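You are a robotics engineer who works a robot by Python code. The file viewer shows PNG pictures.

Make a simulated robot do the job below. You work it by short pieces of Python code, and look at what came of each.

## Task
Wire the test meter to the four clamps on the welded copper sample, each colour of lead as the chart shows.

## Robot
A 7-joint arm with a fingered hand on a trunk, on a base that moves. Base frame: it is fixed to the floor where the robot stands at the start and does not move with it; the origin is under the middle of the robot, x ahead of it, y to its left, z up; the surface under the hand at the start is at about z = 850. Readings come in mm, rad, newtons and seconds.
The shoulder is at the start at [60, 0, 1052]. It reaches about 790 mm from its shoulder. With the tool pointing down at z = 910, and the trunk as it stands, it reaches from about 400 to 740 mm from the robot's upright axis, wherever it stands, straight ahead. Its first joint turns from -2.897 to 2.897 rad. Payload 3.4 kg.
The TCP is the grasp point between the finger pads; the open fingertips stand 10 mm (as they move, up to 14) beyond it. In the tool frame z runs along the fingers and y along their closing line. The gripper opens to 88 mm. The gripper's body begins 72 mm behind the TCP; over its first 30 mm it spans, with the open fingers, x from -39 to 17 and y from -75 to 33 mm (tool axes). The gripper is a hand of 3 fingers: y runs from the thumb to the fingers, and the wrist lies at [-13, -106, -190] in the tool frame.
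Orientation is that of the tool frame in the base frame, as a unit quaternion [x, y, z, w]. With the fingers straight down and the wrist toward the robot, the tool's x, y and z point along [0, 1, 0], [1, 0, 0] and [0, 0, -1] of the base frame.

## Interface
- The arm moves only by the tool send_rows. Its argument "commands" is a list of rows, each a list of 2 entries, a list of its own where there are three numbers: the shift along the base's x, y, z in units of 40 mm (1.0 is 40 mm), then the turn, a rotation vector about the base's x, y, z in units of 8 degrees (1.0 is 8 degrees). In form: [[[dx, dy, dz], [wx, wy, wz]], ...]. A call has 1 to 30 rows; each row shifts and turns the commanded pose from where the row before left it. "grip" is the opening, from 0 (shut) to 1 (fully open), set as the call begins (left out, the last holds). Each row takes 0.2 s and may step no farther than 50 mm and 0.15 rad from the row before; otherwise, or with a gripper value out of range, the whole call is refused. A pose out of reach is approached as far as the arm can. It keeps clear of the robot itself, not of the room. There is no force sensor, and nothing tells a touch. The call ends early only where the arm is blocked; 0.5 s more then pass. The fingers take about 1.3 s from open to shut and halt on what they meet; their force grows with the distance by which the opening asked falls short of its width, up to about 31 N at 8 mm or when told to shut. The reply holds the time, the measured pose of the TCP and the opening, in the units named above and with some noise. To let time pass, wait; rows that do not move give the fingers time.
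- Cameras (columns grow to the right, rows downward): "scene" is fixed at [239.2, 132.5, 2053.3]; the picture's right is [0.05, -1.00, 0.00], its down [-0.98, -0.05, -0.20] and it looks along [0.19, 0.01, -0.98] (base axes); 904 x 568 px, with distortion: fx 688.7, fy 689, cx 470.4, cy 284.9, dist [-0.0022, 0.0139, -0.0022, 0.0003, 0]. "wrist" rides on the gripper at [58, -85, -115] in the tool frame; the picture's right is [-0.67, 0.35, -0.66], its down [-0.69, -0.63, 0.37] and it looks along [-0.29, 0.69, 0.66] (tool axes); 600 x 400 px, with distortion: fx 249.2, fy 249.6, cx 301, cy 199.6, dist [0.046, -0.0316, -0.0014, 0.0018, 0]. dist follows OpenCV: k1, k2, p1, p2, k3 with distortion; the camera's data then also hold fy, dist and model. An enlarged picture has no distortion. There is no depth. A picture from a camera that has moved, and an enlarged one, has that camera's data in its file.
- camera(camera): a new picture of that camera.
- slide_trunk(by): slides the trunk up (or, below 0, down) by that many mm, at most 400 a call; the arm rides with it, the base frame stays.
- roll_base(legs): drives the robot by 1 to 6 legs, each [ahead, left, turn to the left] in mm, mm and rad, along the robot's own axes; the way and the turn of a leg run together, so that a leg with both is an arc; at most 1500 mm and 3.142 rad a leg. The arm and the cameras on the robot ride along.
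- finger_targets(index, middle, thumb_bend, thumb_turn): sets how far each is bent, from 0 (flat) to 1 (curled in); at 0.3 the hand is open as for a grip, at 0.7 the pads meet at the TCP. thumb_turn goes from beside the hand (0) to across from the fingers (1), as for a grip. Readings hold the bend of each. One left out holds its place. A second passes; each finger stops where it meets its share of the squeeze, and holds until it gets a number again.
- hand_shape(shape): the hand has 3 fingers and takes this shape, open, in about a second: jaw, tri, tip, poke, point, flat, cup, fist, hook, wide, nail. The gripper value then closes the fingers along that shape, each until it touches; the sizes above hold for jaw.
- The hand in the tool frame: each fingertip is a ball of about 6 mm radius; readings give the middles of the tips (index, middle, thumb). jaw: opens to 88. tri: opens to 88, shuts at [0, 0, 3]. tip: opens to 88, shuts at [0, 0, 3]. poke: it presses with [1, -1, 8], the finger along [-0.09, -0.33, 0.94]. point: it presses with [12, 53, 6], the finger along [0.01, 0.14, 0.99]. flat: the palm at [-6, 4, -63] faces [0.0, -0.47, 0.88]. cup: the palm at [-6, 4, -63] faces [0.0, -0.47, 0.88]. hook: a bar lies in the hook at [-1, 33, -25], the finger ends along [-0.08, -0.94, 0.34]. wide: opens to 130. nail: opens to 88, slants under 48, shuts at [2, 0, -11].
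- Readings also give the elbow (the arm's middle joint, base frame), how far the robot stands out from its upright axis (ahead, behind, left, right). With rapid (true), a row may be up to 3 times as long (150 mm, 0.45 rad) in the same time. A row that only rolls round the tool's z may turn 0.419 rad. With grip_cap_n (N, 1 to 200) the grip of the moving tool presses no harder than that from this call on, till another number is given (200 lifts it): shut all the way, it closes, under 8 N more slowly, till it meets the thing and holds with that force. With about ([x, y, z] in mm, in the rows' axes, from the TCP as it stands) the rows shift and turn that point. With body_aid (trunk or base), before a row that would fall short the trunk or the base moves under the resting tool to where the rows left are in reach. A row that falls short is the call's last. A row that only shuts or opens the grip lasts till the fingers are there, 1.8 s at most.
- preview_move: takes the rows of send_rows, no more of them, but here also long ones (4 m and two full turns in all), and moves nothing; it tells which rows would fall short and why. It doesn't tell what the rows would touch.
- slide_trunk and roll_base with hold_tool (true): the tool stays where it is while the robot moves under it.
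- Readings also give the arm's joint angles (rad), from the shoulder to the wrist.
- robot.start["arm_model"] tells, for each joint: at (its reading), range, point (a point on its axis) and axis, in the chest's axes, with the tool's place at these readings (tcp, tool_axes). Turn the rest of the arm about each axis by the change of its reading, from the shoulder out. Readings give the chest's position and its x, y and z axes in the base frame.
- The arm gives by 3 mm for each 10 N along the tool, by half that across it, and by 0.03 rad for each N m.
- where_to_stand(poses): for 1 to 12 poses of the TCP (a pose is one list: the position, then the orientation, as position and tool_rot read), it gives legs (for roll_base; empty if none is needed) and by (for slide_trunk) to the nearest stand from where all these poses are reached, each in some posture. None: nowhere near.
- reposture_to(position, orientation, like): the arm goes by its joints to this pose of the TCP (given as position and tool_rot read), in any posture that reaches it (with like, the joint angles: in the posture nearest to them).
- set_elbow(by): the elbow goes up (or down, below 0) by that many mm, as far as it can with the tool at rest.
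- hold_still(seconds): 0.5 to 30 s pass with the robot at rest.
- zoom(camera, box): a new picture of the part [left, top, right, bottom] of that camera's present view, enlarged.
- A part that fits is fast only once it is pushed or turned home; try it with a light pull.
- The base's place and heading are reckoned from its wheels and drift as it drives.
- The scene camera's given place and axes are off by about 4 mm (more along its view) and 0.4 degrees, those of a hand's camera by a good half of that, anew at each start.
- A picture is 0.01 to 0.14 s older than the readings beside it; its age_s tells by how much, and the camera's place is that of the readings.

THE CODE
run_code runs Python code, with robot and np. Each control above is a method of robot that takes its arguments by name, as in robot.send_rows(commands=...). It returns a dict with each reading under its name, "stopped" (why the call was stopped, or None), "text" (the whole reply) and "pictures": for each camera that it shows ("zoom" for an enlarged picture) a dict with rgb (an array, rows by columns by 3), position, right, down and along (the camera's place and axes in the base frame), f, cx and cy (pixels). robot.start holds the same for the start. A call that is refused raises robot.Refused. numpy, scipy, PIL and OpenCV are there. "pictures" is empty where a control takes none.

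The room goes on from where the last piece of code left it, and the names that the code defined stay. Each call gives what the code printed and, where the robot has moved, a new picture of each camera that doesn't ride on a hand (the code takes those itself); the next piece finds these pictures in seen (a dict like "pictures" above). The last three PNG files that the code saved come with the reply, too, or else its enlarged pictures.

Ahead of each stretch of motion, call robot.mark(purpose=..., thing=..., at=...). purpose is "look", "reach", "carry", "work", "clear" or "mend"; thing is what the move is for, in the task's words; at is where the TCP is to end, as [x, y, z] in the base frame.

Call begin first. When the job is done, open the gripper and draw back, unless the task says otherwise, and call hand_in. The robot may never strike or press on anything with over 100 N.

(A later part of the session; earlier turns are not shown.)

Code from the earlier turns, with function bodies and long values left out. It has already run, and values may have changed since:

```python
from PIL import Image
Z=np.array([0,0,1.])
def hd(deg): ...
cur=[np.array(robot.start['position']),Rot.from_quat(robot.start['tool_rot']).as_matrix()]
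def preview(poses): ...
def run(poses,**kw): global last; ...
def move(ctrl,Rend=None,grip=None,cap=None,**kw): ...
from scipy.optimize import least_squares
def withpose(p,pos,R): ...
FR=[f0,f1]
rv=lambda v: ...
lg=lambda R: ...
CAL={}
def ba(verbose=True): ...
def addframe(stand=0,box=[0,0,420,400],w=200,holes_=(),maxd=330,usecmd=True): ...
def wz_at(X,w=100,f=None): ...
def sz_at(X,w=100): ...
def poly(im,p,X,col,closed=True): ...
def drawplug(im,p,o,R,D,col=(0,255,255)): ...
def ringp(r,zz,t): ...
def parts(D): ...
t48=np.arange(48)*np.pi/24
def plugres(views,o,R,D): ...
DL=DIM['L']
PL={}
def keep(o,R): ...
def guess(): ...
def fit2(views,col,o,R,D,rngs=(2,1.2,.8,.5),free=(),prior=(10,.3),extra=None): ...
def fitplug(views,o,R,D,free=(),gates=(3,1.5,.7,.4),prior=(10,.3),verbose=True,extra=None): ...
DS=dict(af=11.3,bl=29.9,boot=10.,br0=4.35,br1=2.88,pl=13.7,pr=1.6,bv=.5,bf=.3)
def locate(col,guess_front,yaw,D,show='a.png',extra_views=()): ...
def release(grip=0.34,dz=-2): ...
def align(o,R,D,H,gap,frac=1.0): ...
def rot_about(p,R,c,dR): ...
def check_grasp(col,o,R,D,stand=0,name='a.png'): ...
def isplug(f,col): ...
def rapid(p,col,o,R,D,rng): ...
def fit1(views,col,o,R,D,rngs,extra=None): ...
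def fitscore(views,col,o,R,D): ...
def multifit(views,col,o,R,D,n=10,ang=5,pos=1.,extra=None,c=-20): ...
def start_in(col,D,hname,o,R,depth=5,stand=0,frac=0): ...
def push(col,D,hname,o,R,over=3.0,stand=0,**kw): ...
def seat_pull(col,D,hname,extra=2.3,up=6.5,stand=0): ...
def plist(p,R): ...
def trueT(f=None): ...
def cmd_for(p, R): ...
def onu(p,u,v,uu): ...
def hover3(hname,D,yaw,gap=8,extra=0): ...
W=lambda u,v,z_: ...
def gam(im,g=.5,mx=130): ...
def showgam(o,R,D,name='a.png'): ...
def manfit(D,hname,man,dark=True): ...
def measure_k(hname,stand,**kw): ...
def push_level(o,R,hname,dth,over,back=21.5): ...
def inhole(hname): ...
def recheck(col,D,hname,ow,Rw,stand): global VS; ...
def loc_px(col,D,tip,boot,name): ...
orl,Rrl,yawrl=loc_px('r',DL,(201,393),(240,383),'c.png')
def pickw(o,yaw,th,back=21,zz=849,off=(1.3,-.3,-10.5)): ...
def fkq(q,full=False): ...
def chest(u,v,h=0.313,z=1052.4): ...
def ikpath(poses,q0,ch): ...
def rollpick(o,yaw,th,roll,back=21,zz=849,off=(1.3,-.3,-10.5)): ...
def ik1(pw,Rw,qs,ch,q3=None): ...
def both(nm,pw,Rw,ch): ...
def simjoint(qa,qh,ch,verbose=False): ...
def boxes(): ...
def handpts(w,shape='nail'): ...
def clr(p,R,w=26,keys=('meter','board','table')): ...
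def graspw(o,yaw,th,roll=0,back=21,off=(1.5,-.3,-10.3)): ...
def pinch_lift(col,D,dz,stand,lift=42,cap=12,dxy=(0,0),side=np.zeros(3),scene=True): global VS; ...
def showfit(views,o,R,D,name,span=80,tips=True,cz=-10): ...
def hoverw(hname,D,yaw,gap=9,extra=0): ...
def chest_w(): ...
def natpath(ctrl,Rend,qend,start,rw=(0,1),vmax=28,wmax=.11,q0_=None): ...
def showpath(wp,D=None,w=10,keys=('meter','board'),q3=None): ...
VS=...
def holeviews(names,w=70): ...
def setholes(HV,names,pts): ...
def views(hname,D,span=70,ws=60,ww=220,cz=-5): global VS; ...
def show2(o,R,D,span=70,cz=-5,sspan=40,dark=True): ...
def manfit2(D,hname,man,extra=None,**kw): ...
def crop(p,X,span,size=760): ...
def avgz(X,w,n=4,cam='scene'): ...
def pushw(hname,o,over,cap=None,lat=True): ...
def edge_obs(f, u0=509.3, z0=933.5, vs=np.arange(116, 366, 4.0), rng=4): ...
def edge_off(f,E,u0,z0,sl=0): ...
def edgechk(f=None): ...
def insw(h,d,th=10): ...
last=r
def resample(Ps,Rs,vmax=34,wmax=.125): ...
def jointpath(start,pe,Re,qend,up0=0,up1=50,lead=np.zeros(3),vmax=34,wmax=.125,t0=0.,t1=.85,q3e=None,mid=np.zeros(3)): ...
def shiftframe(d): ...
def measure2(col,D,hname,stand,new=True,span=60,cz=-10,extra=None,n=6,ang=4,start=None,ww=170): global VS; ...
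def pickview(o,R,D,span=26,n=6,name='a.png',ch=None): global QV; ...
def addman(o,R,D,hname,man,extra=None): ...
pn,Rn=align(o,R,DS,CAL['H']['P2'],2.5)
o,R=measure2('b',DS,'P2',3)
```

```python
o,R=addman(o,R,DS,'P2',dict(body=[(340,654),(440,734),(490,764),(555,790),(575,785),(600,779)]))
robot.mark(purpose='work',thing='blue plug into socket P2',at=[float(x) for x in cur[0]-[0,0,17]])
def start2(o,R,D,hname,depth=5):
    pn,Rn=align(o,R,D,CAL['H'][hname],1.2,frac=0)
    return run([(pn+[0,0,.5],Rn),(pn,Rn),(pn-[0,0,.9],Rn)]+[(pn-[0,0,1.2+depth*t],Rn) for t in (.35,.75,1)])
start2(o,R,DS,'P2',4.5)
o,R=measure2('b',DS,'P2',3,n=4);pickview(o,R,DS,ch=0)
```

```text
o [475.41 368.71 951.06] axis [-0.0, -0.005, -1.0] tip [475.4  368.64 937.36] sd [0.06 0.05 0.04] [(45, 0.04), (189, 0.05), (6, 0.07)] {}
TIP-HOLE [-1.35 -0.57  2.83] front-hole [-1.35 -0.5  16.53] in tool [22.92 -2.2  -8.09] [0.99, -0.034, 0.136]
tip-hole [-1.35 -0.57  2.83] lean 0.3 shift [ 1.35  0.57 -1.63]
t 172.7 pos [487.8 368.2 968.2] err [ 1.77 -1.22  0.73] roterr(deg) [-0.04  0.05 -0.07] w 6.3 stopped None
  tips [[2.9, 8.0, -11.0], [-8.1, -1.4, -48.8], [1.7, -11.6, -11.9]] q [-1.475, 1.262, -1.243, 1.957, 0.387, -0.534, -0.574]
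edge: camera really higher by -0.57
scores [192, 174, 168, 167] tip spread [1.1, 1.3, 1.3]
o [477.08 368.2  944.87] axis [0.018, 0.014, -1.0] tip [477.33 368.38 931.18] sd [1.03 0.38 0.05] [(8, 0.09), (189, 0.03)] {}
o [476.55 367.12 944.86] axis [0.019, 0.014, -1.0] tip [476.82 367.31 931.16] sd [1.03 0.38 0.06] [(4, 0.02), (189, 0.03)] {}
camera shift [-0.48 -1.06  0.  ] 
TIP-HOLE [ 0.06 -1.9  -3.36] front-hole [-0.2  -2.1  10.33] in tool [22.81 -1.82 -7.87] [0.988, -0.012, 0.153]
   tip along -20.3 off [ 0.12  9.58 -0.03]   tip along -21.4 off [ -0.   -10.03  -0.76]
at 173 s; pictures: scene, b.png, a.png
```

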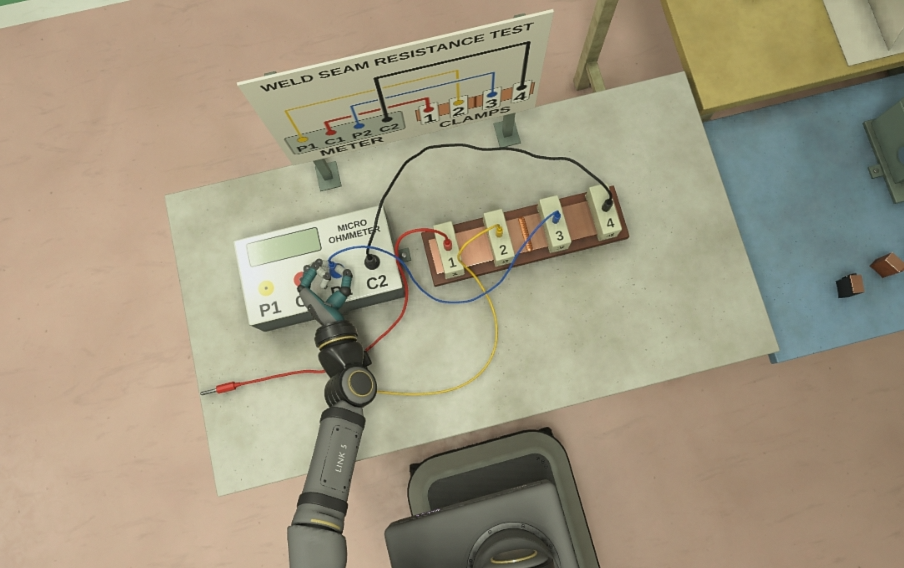

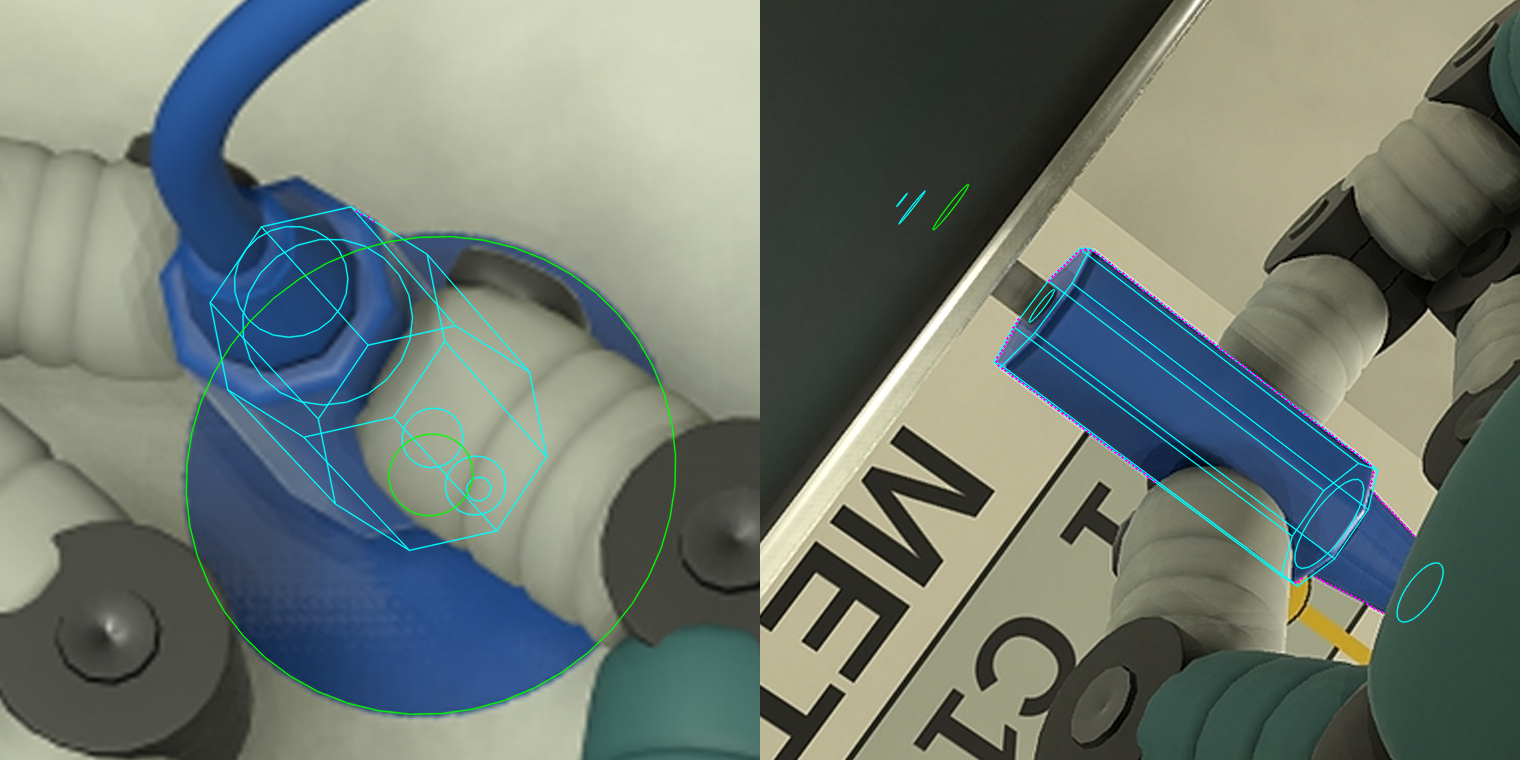

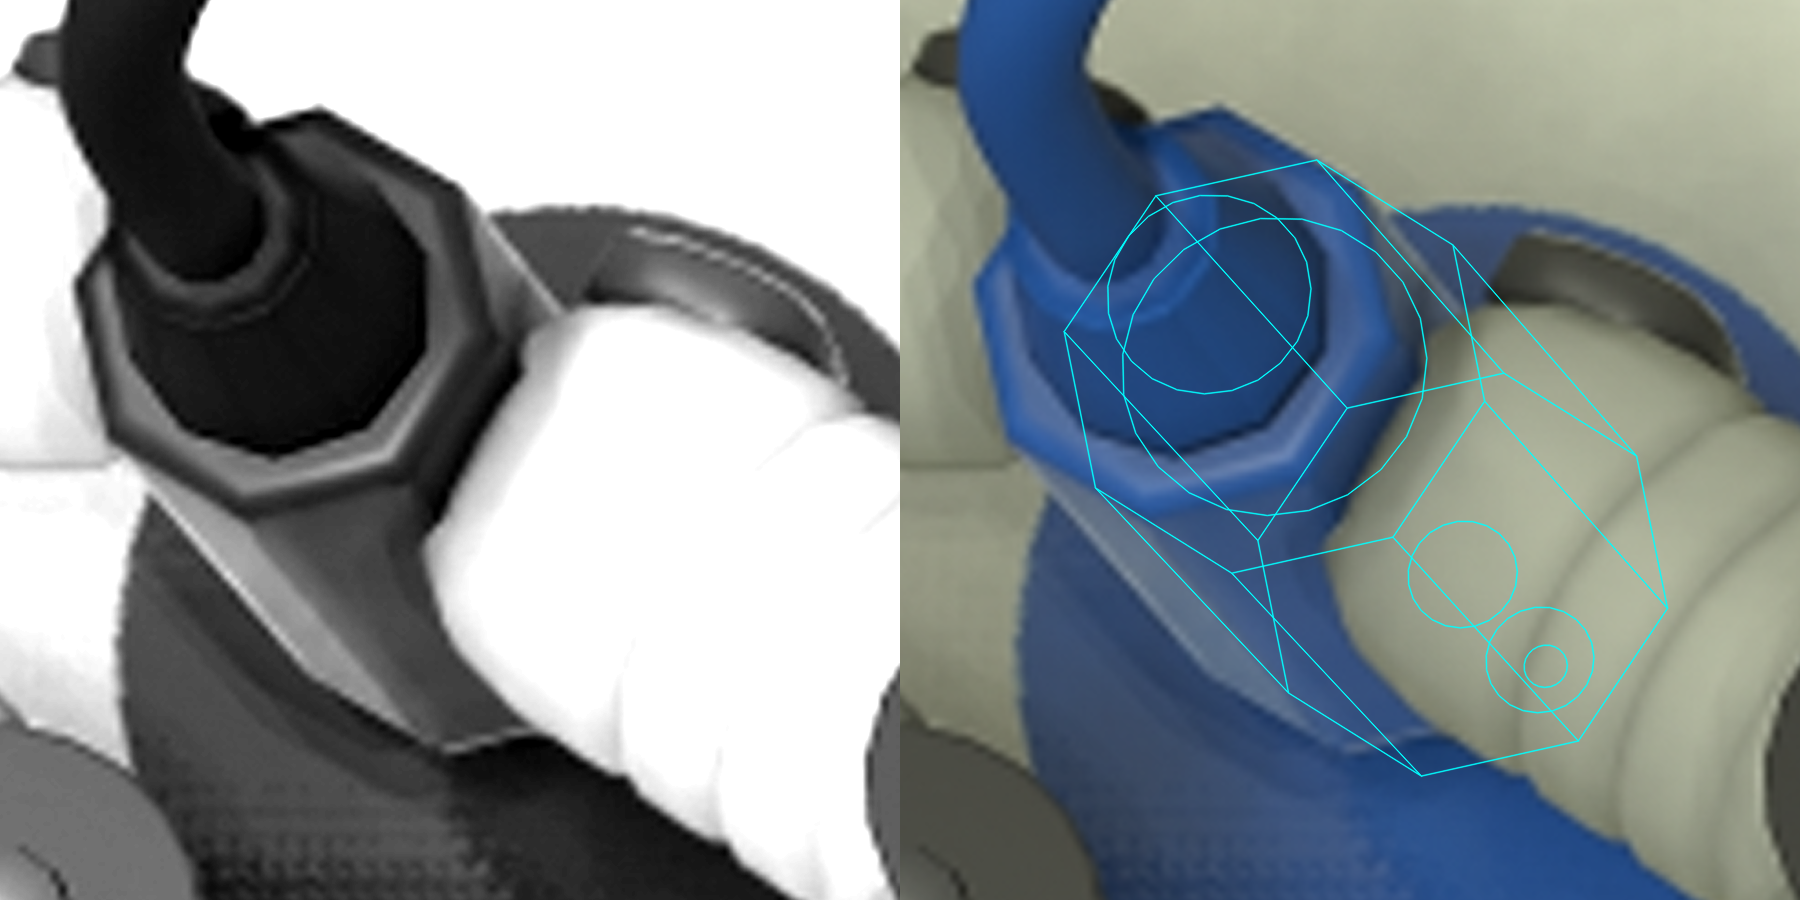

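```python
H=CAL['H']['P2'];o=np.r_[H[:2],o[2]];Rseat=R.copy()
pushw('P2',o,5.5,lat=False)
def seatview(col,D,hname,stand,Rs,dark=False,new=True):
    global VS
    if new: addframe(stand=stand,box=[0,0,600,400],maxd=450,usecmd=False)
    ba(0);shiftframe(Z*edgechk());H=CAL['H'][hname]
    print('if rigid',guess()[0]-H)
    a=Rs[:,2];ax=np.cross(a,-Z);Rs=rv(ax)@Rs;o=H+[0,0,-.5]
    VS=[dict(p=avgz(o+Z*18,50,3),sw=1.5),dict(p=wz_at(o+Z*20,150))]
    # wrist view alone, plug kept on the socket's axis; the camera may sit a little off sideways
    best=None
    for dz in (0,1.5,3):
      for dl in (-1,0,1):
        e=np.cross(Z,o-FR[-1]['cam'][0]);e/=np.linalg.norm(e)
        oo,RR=fit1(VS[1:],col,o+Z*dz+e*dl,Rs,D,(2,1,.5),extra=lambda o_,R_:np.r_[(o_[:2]-H[:2])/.4,R_[:2,2]/.01]);sc=fitscore(VS[1:],col,oo,RR,D)
        if best is None or sc>best[0]: best=(sc,oo,RR)
    sc,oo,RR=best;oo,RR=fit1(VS[1:],col,oo,RR,D,(.5,),extra=lambda o_,R_:np.r_[(o_[:2]-H[:2])/.4,R_[:2,2]/.01]);keep(oo,RR)
    print('score',round(sc),'front-hole',oo-H,'axis',np.round(RR[:,2],3),'in tool',PL['o'])
    for V in VS: V['hole']=(H,D['pr']+.62)
    show2(oo,RR,D,span=50,cz=-20,dark=dark);im=np.array(Image.open('b.png'))[760:];Image.fromarray(im).save('b.png');return oo,RR
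o,R=seatview('b',DS,'P2',3,Rseat)
```

```text
t 174.0 pos [486.5 369.8 954.6] err [0.47 0.38 3.36] roterr(deg) [ 0.18 -0.15 -0.01] w 6.5 stopped None
  tips [[3.1, 7.8, -9.5], [-8.1, -1.4, -48.8], [1.0, -12.1, -12.0]] q [-1.466, 1.3, -1.223, 1.946, 0.426, -0.546, -0.572]
edge: camera really higher by 0.35
if rigid [ 0.06  0.57 -2.2 ]
score 69 front-hole [-0.24  0.3  -0.63] axis [ 0.01 -0.   -1.  ] in tool [21.27 -2.11 -8.3 ]
at 174 s; pictures: scene, b.png
```

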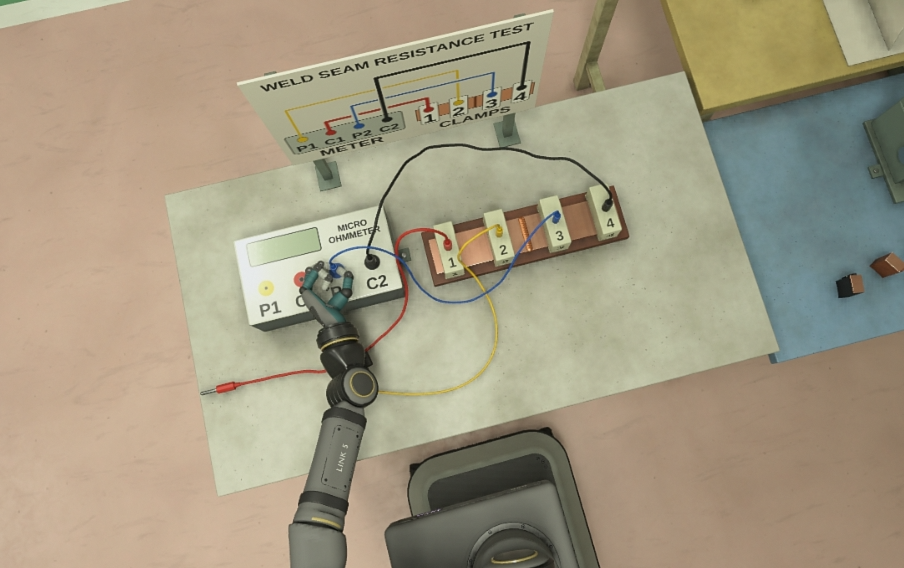

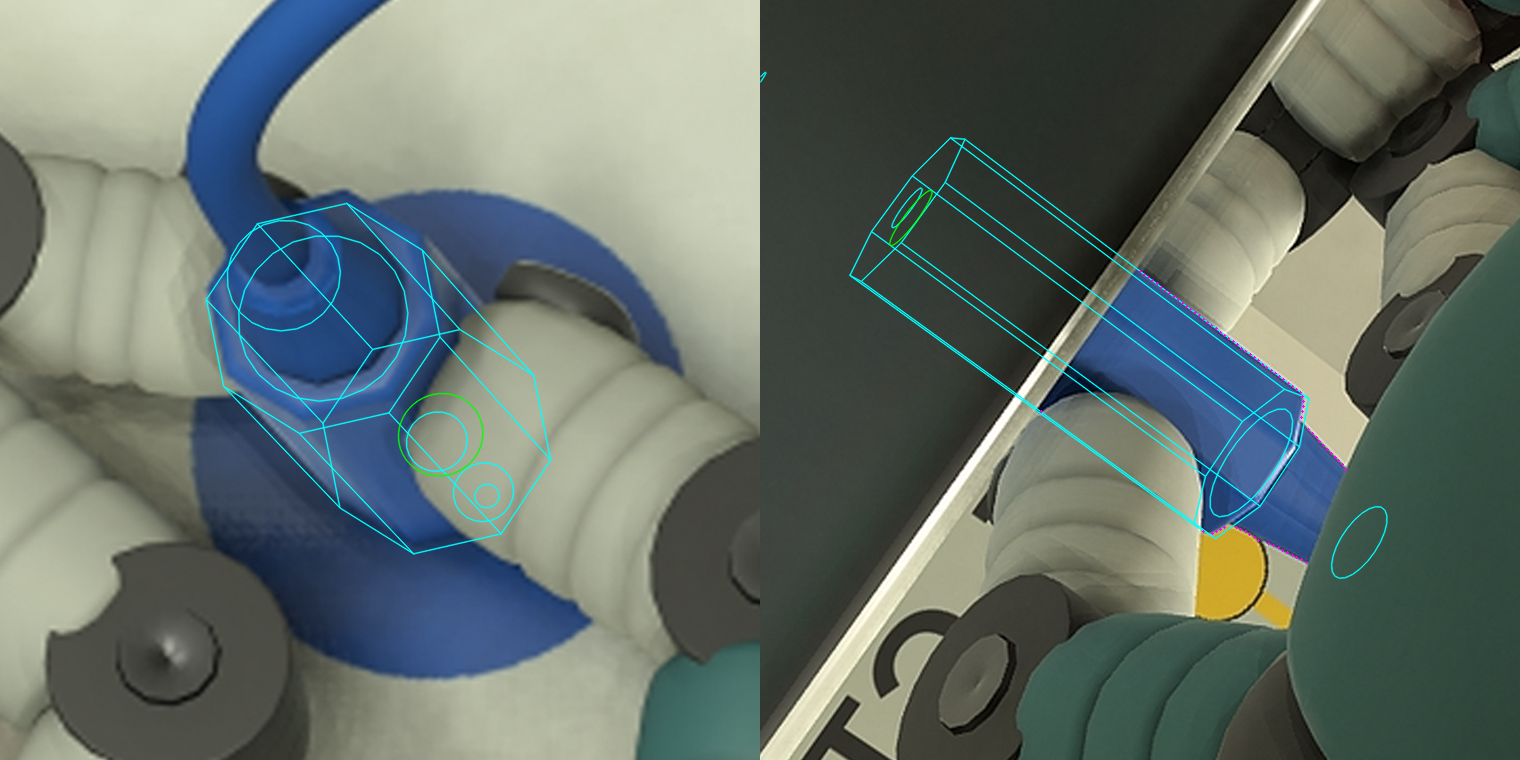

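```python
p0=cur[0].copy();Rseat=R.copy()
run([(p0+[0,0,d],cur[1]) for d in (2,5.6,7.0)])
o,R=seatview('b',DS,'P2',3,Rseat)
```

```text
t 174.9 pos [486.9 370.2 957.8] err [ 0.87  0.78 -0.44] roterr(deg) [-0.23 -0.08 -0.22] w 6.6 stopped None
  tips [[3.1, 7.8, -9.5], [-8.1, -1.4, -48.8], [2.7, -12.2, -12.1]] q [-1.47, 1.288, -1.229, 1.951, 0.412, -0.543, -0.574]
edge: camera really higher by -0.50
if rigid [-0.27 -0.15  1.77]
score 80 front-hole [-0.31  0.22 -0.54] axis [ 0.01  0.01 -1.  ] in tool [23.6  -1.83 -8.13]
at 175 s; pictures: scene, b.png
```

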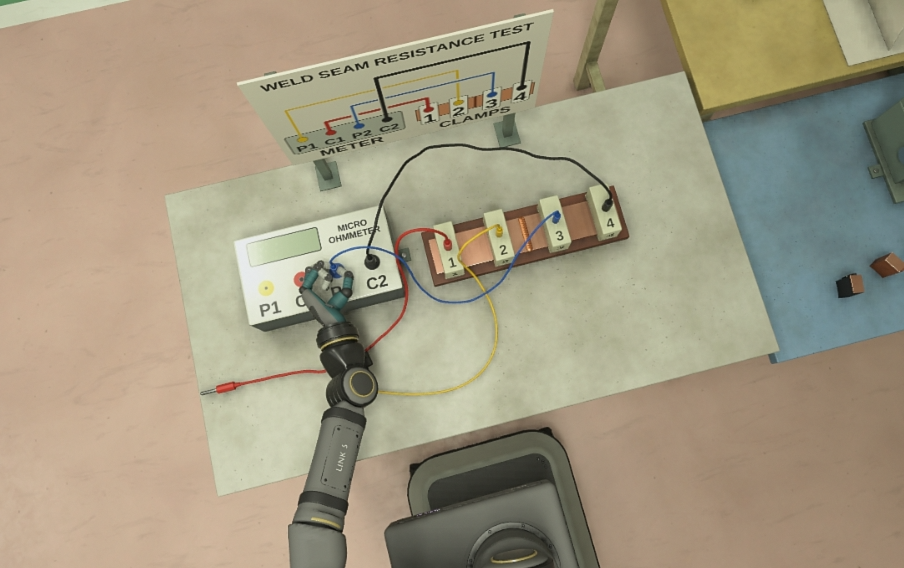

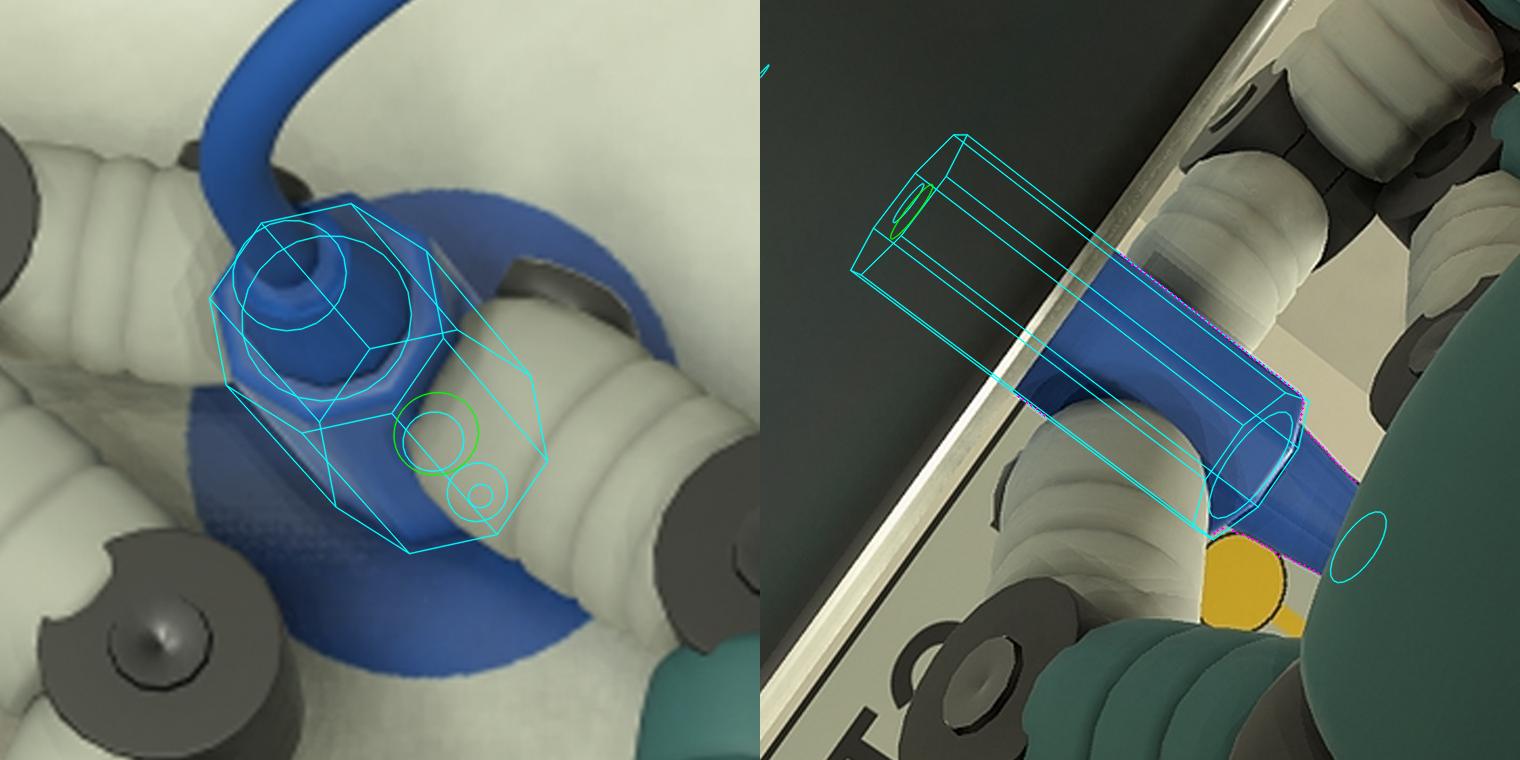

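```python
orl,Rrl,yawrl=locate('r',orl,yawrl,DL,show='a.png');LASTS=sz_at(orl-10*hd(yawrl),100);print(orl,yawrl,last['elbow'])
pg,Rg=graspw(orl,yawrl,10,0,back=21,off=(1.8,-.5,-10.5))
pw0,Rw0=trueT();zt=Rw0[:,2].copy();zt[2]=0;zt/=np.linalg.norm(zt)
pw1=pw0-[0,0,.5]
wp=jointpath((pw1,Rw0),pg+[0,0,4],Rg,[-1.5,1.05,-0.95,1.52,0.44,0.36,0.76],up0=32,lead=-zt*32,up1=50,t0=.1,t1=.88,vmax=34,wmax=.125)
showpath(wp,None,30,keys=('meter','table'))
for p_,R_ in wp[:7]:
    Hh,nm=handpts(30);X=p_+Hh[:,:3]@R_.T;c=CAL['H']['P2'];d=np.hypot(np.linalg.norm(X[:,:2]-c[:2],axis=1),np.maximum(0,X[:,2]-c[2]-70))-Hh[:,3]-6.2;print('%.1f %s'%(d.min(),nm[d.argmin()]),end=' | ')
```

```text
o [274.27 573.13 857.28] axis [-0.295, 0.956, 0.0] tip [265.46 601.7  857.28] sd [0.07 0.12 0.38] [(281, 0.04)] {}
o [274.3  573.13 857.26] axis [-0.294, 0.956, -0.002] tip [265.52 601.71 857.21] sd [0.08 0.13 0.41] [(256, 0.07)] {}
[274.27 573.13 857.28] 107.13075636412734 [-9.2, 309.6, 1111.5]
[-1.48  1.3  -1.23  1.95  0.42 -0.54 -0.57] [-1.51  1.04 -0.95  1.53  0.76  0.41  0.52] 0.0 0.0
[569.0, 210.0, 963.0] tip z 963 ax [0.0, 0.0, -1.0] meter 20 table 51 [-1.5, 1.2, -1.2, 2.0, 0.4, -0.5, -0.6] 0
[558.0, 218.0, 976.0] tip z 976 ax [-0.0, 0.1, -1.0] meter 31 table 66 [-1.5, 1.1, -1.2, 2.0, 0.4, -0.6, -0.6] 0
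[550.0, 226.0, 983.0] tip z 983 ax [-0.0, 0.2, -1.0] meter 37 table 78 [-1.5, 1.0, -1.2, 2.0, 0.5, -0.5, -0.6] 0
[546.0, 234.0, 979.0] tip z 979 ax [-0.1, 0.4, -0.9] meter 32 table 82 [-1.5, 0.9, -1.2, 2.0, 0.5, -0.5, -0.6] 0
[543.0, 244.0, 972.0] tip z 972 ax [-0.1, 0.5, -0.9] meter 24 table 84 [-1.5, 0.9, -1.1, 2.0, 0.6, -0.5, -0.6] 0
[540.0, 254.0, 963.0] tip z 963 ax [-0.1, 0.5, -0.8] meter 16 table 86 [-1.5, 0.8, -1.1, 2.0, 0.6, -0.4, -0.6] 0
[537.0, 266.0, 953.0] tip z 953 ax [-0.2, 0.6, -0.8] meter 8 table 88 [-1.5, 0.8, -1.0, 1.9, 0.7, -0.4, -0.6] 0
[533.0, 279.0, 944.0] tip z 944 ax [-0.2, 0.7, -0.7] meter 2 table 83 [-1.4, 0.8, -1.0, 1.9, 0.8, -0.3, -0.6] 0
[527.0, 292.0, 936.0] tip z 936 ax [-0.2, 0.8, -0.6] meter -2 table 75 [-1.4, 0.8, -1.0, 1.9, 0.9, -0.3, -0.6] 0
[521.0, 307.0, 928.0] tip z 928 ax [-0.2, 0.8, -0.5] meter 3 table 68 [-1.4, 0.8, -1.0, 1.9, 1.0, -0.2, -0.6] 0
[514.0, 323.0, 921.0] tip z 921 ax [-0.2, 0.9, -0.4] meter -3 table 63 [-1.5, 0.9, -1.0, 1.8, 1.2, -0.1, -0.6] 0
[505.0, 339.0, 915.0] tip z 915 ax [-0.2, 0.9, -0.3] meter -9 table 59 [-1.5, 1.0, -1.1, 1.8, 1.2, 0.1, -0.5] 0
[495.0, 357.0, 911.0] tip z 911 ax [-0.2, 1.0, -0.2] meter -12 table 56 [-1.6, 1.0, -1.2, 1.8, 1.2, 0.2, -0.3] 0
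[484.0, 374.0, 908.0] tip z 908 ax [-0.1, 1.0, -0.1] meter -5 table 55 [-1.6, 1.0, -1.2, 1.7, 1.2, 0.3, -0.1] 0
[472.0, 393.0, 905.0] tip z 905 ax [-0.1, 1.0, -0.0] meter 7 table 55 [-1.6, 1.0, -1.2, 1.7, 1.1, 0.3, 0.0] 0
[458.0, 412.0, 904.0] tip z 904 ax [-0.1, 1.0, 0.0] meter 26 table 56 [-1.6, 1.0, -1.2, 1.7, 1.1, 0.4, 0.1] 0
[442.0, 432.0, 902.0] tip z 902 ax [-0.0, 1.0, 0.1] meter 45 table 57 [-1.6, 1.0, -1.1, 1.6, 1.1, 0.5, 0.3] 0
[432.0, 446.0, 884.0] tip z 884 ax [0.0, 1.0, 0.1] meter 53 table 38 [-1.6, 1.0, -1.1, 1.6, 1.0, 0.5, 0.4] 0
[432.0, 445.0, 861.0] tip z 861 ax [-0.0, 1.0, 0.1] meter 53 table 16 [-1.6, 1.1, -1.1, 1.5, 1.0, 0.5, 0.4] 0
[432.0, 445.0, 851.0] tip z 851 ax [-0.0, 1.0, 0.0] meter 54 table 6 [-1.6, 1.1, -1.0, 1.5, 0.9, 0.5, 0.4] 0
7.3 mid1.0 | 16.4 thb0.0 | 24.6 thb0.0 | 30.3 thb0.0 | 36.9 thb0.0 | 45.6 thb0.0 | 56.5 thb0.0 |
at 175 s; pictures: a.png
```

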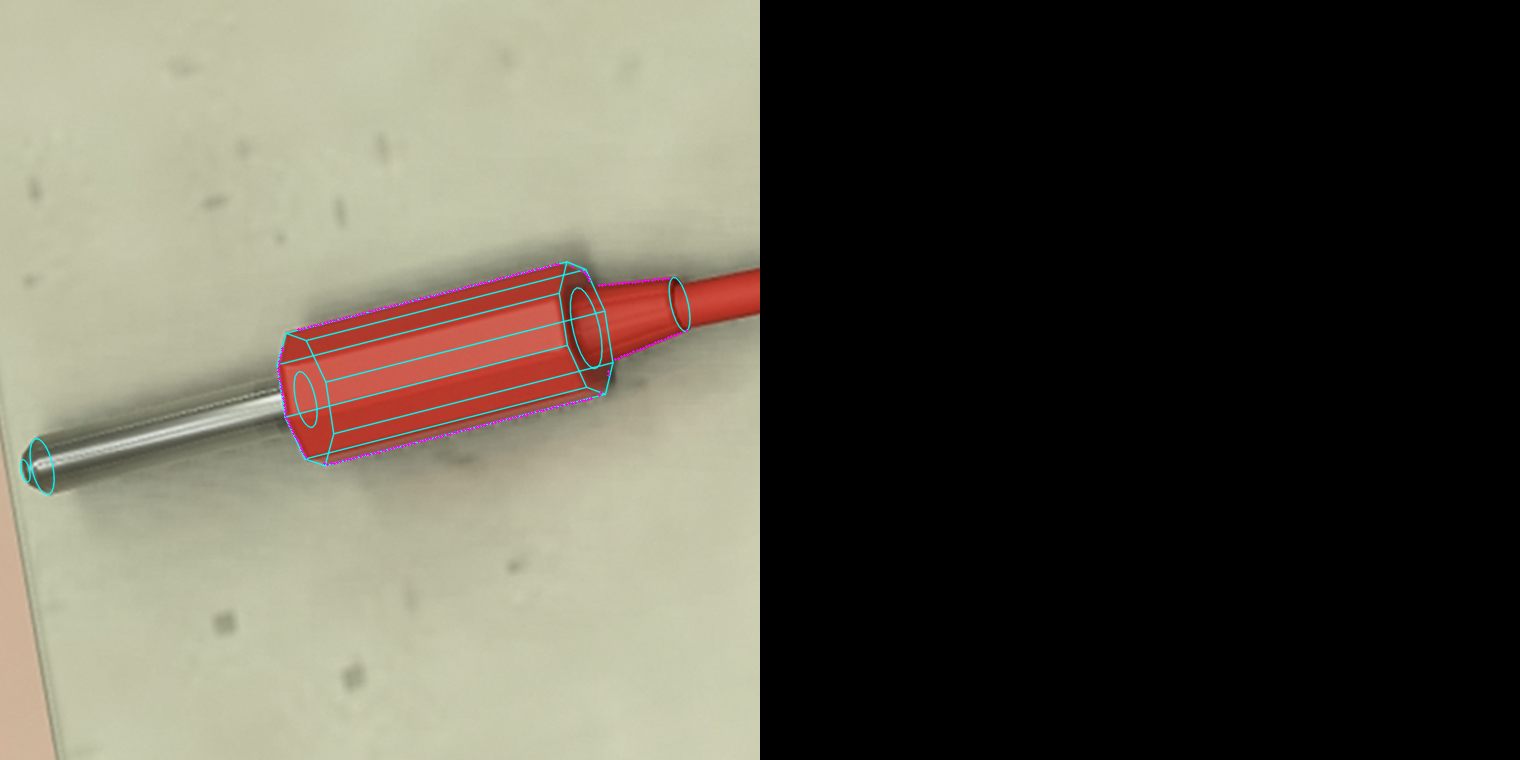

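```python
wp=jointpath((pw1,Rw0),pg+[0,0,4],Rg,[-1.55,1.1,-1.1,1.52,0.8,0.4,0.5],up0=18,lead=-zt*30,up1=42,mid=W(-18,0,38),t0=.1,t1=.88,vmax=34,wmax=.125)
showpath(wp,None,30,keys=('meter','table'))
def plugclr(wp,names,w=30,n=7):
    for p_,R_ in wp[:n]:
        Hh,nm=handpts(w);X=p_+Hh[:,:3]@R_.T;out=[]
        for k in names:
            c=CAL['H'][k];d=np.hypot(np.linalg.norm(X[:,:2]-c[:2],axis=1),np.maximum(0,X[:,2]-c[2]-70))-Hh[:,3]-6.2;out.append('%.1f %s'%(d.min(),nm[d.argmin()]))
        print(out,end=' | ')
    print()
plugclr(wp,['P2'])
path=[cmd_for(p_,R_) for p_,R_ in wp];r=preview([(cur[0]-[0,0,.5],cur[1])]+path)
```

```text
[-1.48  1.3  -1.23  1.95  0.42 -0.54 -0.57] [-1.59  1.15 -1.1   1.53  1.04  0.5   0.37] 0.0 0.0
[567.0, 211.0, 961.0] tip z 961 ax [0.0, 0.0, -1.0] meter 19 table 50 [-1.5, 1.2, -1.2, 2.0, 0.4, -0.5, -0.6] 0
[555.0, 218.0, 974.0] tip z 974 ax [-0.0, 0.1, -1.0] meter 29 table 64 [-1.5, 1.1, -1.2, 2.0, 0.4, -0.6, -0.6] 0
[546.0, 224.0, 983.0] tip z 983 ax [-0.0, 0.2, -1.0] meter 37 table 78 [-1.5, 1.0, -1.2, 2.1, 0.5, -0.5, -0.6] 0
[541.0, 229.0, 986.0] tip z 986 ax [-0.1, 0.4, -0.9] meter 39 table 88 [-1.5, 0.9, -1.2, 2.1, 0.5, -0.5, -0.6] 0
[537.0, 234.0, 988.0] tip z 988 ax [-0.1, 0.5, -0.9] meter 40 table 98 [-1.5, 0.8, -1.2, 2.1, 0.6, -0.5, -0.6] 0
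[534.0, 240.0, 988.0] tip z 988 ax [-0.1, 0.6, -0.8] meter 40 table 107 [-1.5, 0.8, -1.1, 2.0, 0.6, -0.5, -0.6] 0
[531.0, 248.0, 986.0] tip z 986 ax [-0.1, 0.6, -0.8] meter 39 table 115 [-1.5, 0.7, -1.1, 2.0, 0.7, -0.4, -0.6] 0
[527.0, 256.0, 983.0] tip z 983 ax [-0.1, 0.7, -0.7] meter 38 table 120 [-1.5, 0.7, -1.1, 2.0, 0.8, -0.4, -0.7] 0
[522.0, 266.0, 979.0] tip z 979 ax [-0.1, 0.8, -0.6] meter 37 table 116 [-1.5, 0.6, -1.0, 2.0, 0.9, -0.3, -0.7] 0
[517.0, 278.0, 974.0] tip z 974 ax [-0.1, 0.9, -0.5] meter 36 table 112 [-1.5, 0.6, -1.0, 2.0, 1.0, -0.3, -0.7] 0
[511.0, 291.0, 968.0] tip z 968 ax [-0.1, 0.9, -0.4] meter 34 table 108 [-1.5, 0.6, -1.0, 1.9, 1.1, -0.2, -0.7] 0
[504.0, 307.0, 961.0] tip z 961 ax [-0.1, 0.9, -0.3] meter 34 table 102 [-1.5, 0.7, -1.1, 1.9, 1.3, -0.1, -0.8] 0
[496.0, 325.0, 954.0] tip z 954 ax [-0.1, 1.0, -0.2] meter 30 table 97 [-1.6, 0.9, -1.2, 1.9, 1.3, 0.1, -0.5] 0
[485.0, 344.0, 947.0] tip z 947 ax [-0.1, 1.0, -0.1] meter 23 table 92 [-1.7, 0.9, -1.3, 1.8, 1.2, 0.2, -0.3] 0
[474.0, 366.0, 939.0] tip z 939 ax [-0.1, 1.0, -0.0] meter 18 table 87 [-1.7, 0.9, -1.3, 1.8, 1.2, 0.3, -0.1] 0
[460.0, 389.0, 931.0] tip z 931 ax [-0.0, 1.0, 0.1] meter 22 table 82 [-1.7, 1.0, -1.2, 1.8, 1.2, 0.4, 0.0] 0
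[446.0, 412.0, 922.0] tip z 922 ax [-0.0, 1.0, 0.1] meter 34 table 76 [-1.6, 1.0, -1.2, 1.7, 1.1, 0.4, 0.2] 0
[432.0, 435.0, 910.0] tip z 910 ax [0.0, 1.0, 0.2] meter 53 table 64 [-1.6, 1.0, -1.2, 1.7, 1.1, 0.5, 0.3] 0
[430.0, 446.0, 883.0] tip z 883 ax [0.0, 1.0, 0.1] meter 54 table 38 [-1.6, 1.0, -1.1, 1.6, 1.0, 0.5, 0.4] 0
[432.0, 445.0, 861.0] tip z 861 ax [-0.0, 1.0, 0.1] meter 53 table 16 [-1.6, 1.1, -1.1, 1.6, 1.0, 0.5, 0.4] 0
[432.0, 445.0, 851.0] tip z 851 ax [-0.0, 1.0, 0.0] meter 54 table 6 [-1.6, 1.1, -1.0, 1.5, 0.9, 0.5, 0.4] 0
['8.9 mid1.0'] | ['18.3 idx0.0'] | ['25.5 idx0.0'] | ['31.1 idx0.0'] | ['36.3 idx0.0'] | ['41.6 idx0.0'] | ['47.7 idx0.0'] | 
every row is in reach
fingertips at the last pose, as now bent (base frame): [[287.0, 558.0, 863.0], [283.0, 538.0, 900.0], [268.0, 551.0, 865.0]]
at 175 s; pictures: scene
```

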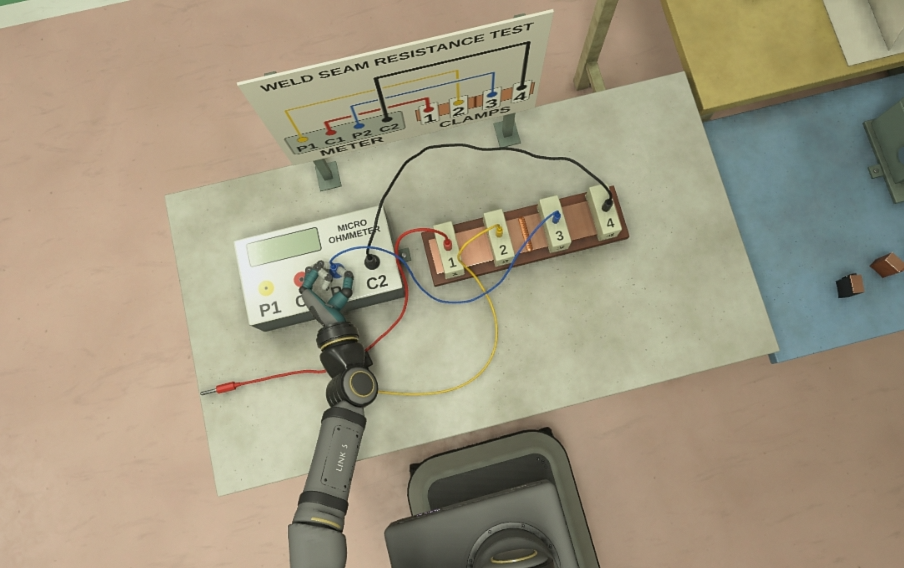

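```python
wp=jointpath((pw1,Rw0),pg+[0,0,4],Rg,[-1.55,1.1,-1.1,1.52,0.8,0.4,0.5],up0=16,lead=-zt*30,up1=46,mid=W(-26,4,44),t0=.1,t1=.88,vmax=34,wmax=.125)
print([clr(p_,R_,30)['meter'][0] for p_,R_ in wp])
path=[cmd_for(p_,R_) for p_,R_ in wp];r=preview([(cur[0]-[0,0,.5],cur[1])]+path)
if 'every row is in reach' in r['text']:
    robot.mark(purpose='clear',thing='blue plug in socket P2',at=[float(x) for x in cur[0]])
    release(0.30,-0.8)
    robot.mark(purpose='reach',thing='red lead, free plug',at=[float(x) for x in pg])
    run(path,grip=0.30)
    o,R=check_grasp('r',orl,Rrl,DL,3)
    pT,RT=trueT();print(pT,pg,np.degrees(lg(RT@Rg.T)))
```

```text
[-1.48  1.3  -1.23  1.95  0.42 -0.54 -0.57] [-1.59  1.15 -1.1   1.53  1.04  0.5   0.37] 0.0 0.0
[18.4, 29.1, 36.6, 39.9, 42.0, 43.3, 44.0, 44.6, 44.8, 44.3, 43.7, 44.5, 39.4, 32.8, 27.5, 31.3, 42.6, 58.7, 54.3, 52.9, 54.0]
every row is in reach
fingertips at the last pose, as now bent (base frame): [[287.0, 558.0, 863.0], [283.0, 538.0, 900.0], [268.0, 551.0, 865.0]]
t 176.5 pos [487.4 370.3 958. ] err [1.37 0.88 0.56] roterr(deg) [-0.06 -0.11 -0.07] w 26.7 stopped None
  tips [[1.4, 18.2, -9.9], [-8.6, -3.4, -39.9], [0.6, -19.9, -12.3]] q [-1.466, 1.292, -1.227, 1.95, 0.414, -0.543, -0.574]
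t 181.2 pos [281.  557.  853.9] err [2.21 2.31 1.33] roterr(deg) [ 0.14 -0.13 -0.05] w 26.7 stopped None
  tips [[1.4, 18.2, -9.9], [-8.6, -3.4, -39.9], [0.6, -19.9, -12.3]] q [-1.55, 1.107, -1.045, 1.527, 0.948, 0.461, 0.408]
scene [ 0.23  0.14 -1.24  2.72 -1.68 -5.06] tz 849.28+-0.16 zc 911.66 zm 934.53+-0.21 mount [0.25 1.39 1.25 0.13 0.45 0.45] sd [0.14 0.25 0.15 0.55 0.48 0.52] nom [-0.36  0.29  1.13  1.06  2.36 -0.51] stands [ 0.44  1.44 -5.83 -0.21 -1.56 -3.88 -0.39 -0.75 -3.38]
 true-cmd [ 2.66  1.93 -0.19] [ 0.29 -0.18 -0.12] true-meas [ 0.45 -0.38 -1.52] [ 0.15 -0.05 -0.06] true-pic [-0.68  0.53  1.86] [-0.01  0.08 -0.06] med 0.08 68 {}
o [274.3  573.24 857.08] axis [-0.296, 0.955, 0.009] tip [265.45 601.8  857.34] sd [0.07 0.04 0.19] [(282, 0.05), (163, 0.09)] {}
tip: back 20.5 side 21.1 above table 13.2
tip: back 35.4 side -0.5 above table 40.8
tip: back 21.6 side -17.0 above table 15.2
plug above table 7.805185544278743 in tool [20.57 -2.87 -1.03] [ 0.99 -0.    0.17]
[282.94 554.92 852.38] [280.92 553.25 846.63] [ 0.42 -0.14 -0.08]
at 181 s; pictures: scene, a.png
```

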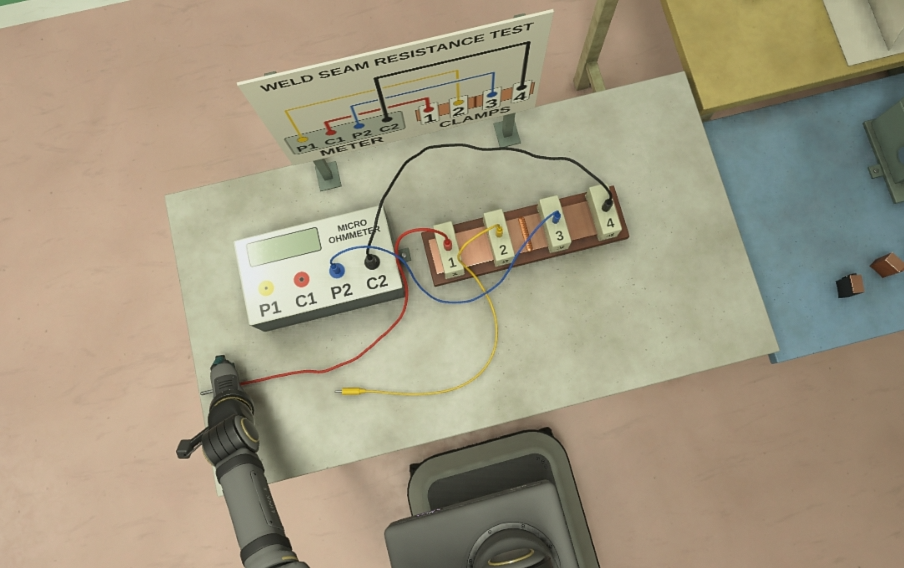

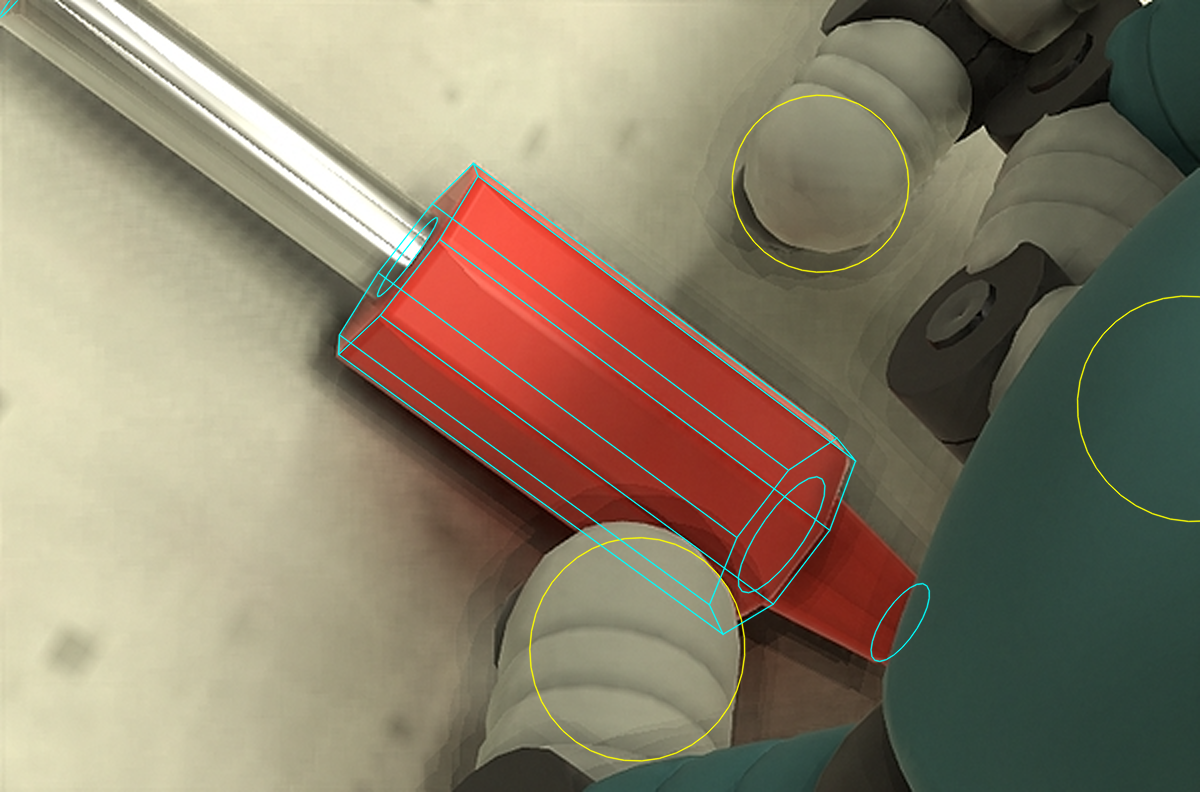

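```python
robot.mark(purpose='carry',thing='red lead, free plug, to socket C1',at=[float(x) for x in CAL['H']['C1']+[0,0,58]])
o,R=pinch_lift('r',DL,-6.2,3,lift=42,cap=12,dxy=(-1.1,-.35))
```

```text
t 182.9 pos [280.5 555.1 847. ] err [2.81 0.76 0.63] roterr(deg) [ 0.14 -0.13 -0.05] w 9.7 stopped None
  tips [[2.7, 9.0, -9.9], [-7.0, -3.4, -46.3], [2.0, -13.7, -12.7]] q [-1.55, 1.11, -1.031, 1.536, 0.955, 0.442, 0.405]
t 185.0 pos [279.3 554.1 889. ] err [ 1.61 -0.24  0.63] roterr(deg) [ 0.14 -0.13 -0.05] w 7.6 stopped None
  tips [[4.0, 6.9, -10.0], [-6.5, -1.7, -48.6], [1.8, -12.8, -12.6]] q [-1.59, 1.042, -1.105, 1.545, 0.894, 0.52, 0.428]
scene [ 0.22  0.1  -1.23  2.77 -1.69 -5.07] tz 849.28+-0.16 zc 911.66 zm 934.54+-0.21 mount [0.25 1.39 1.27 0.09 0.49 0.46] sd [0.14 0.25 0.15 0.55 0.48 0.52] nom [-0.36  0.29  1.15  1.05  2.38 -0.48] stands [ 0.44  1.44 -5.82 -0.2  -1.55 -3.9  -0.36 -0.78 -3.22]
 true-cmd [ 1.33  0.03 -0.63] [ 0.27 -0.21 -0.09] true-meas [-0.28  0.28 -1.26] [ 0.13 -0.08 -0.04] true-pic [-0.04 -0.42  0.71] [ 0.03 -0.03  0.08] med 0.05 196 {}
scores [155, 155, 152, 151, 151, 146] tip spread [0.0, 3.3, 3.2, 3.2, 2.4]
o [270.85 571.72 898.77] axis [-0.372, 0.928, 0.011] tip [259.72 599.46 899.1 ] sd [0.76 0.3  1.14] [(163, 0.04)] {}
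in tool [22.64 -3.53 -7.11] [0.982, -0.083, 0.168] above table 49.488476219209815
   tip along -19.7 off [0.68 8.79 0.4 ]   tip along -20.6 off [ -0.59 -10.99  -2.03]
at 185 s; pictures: scene, b.png
```

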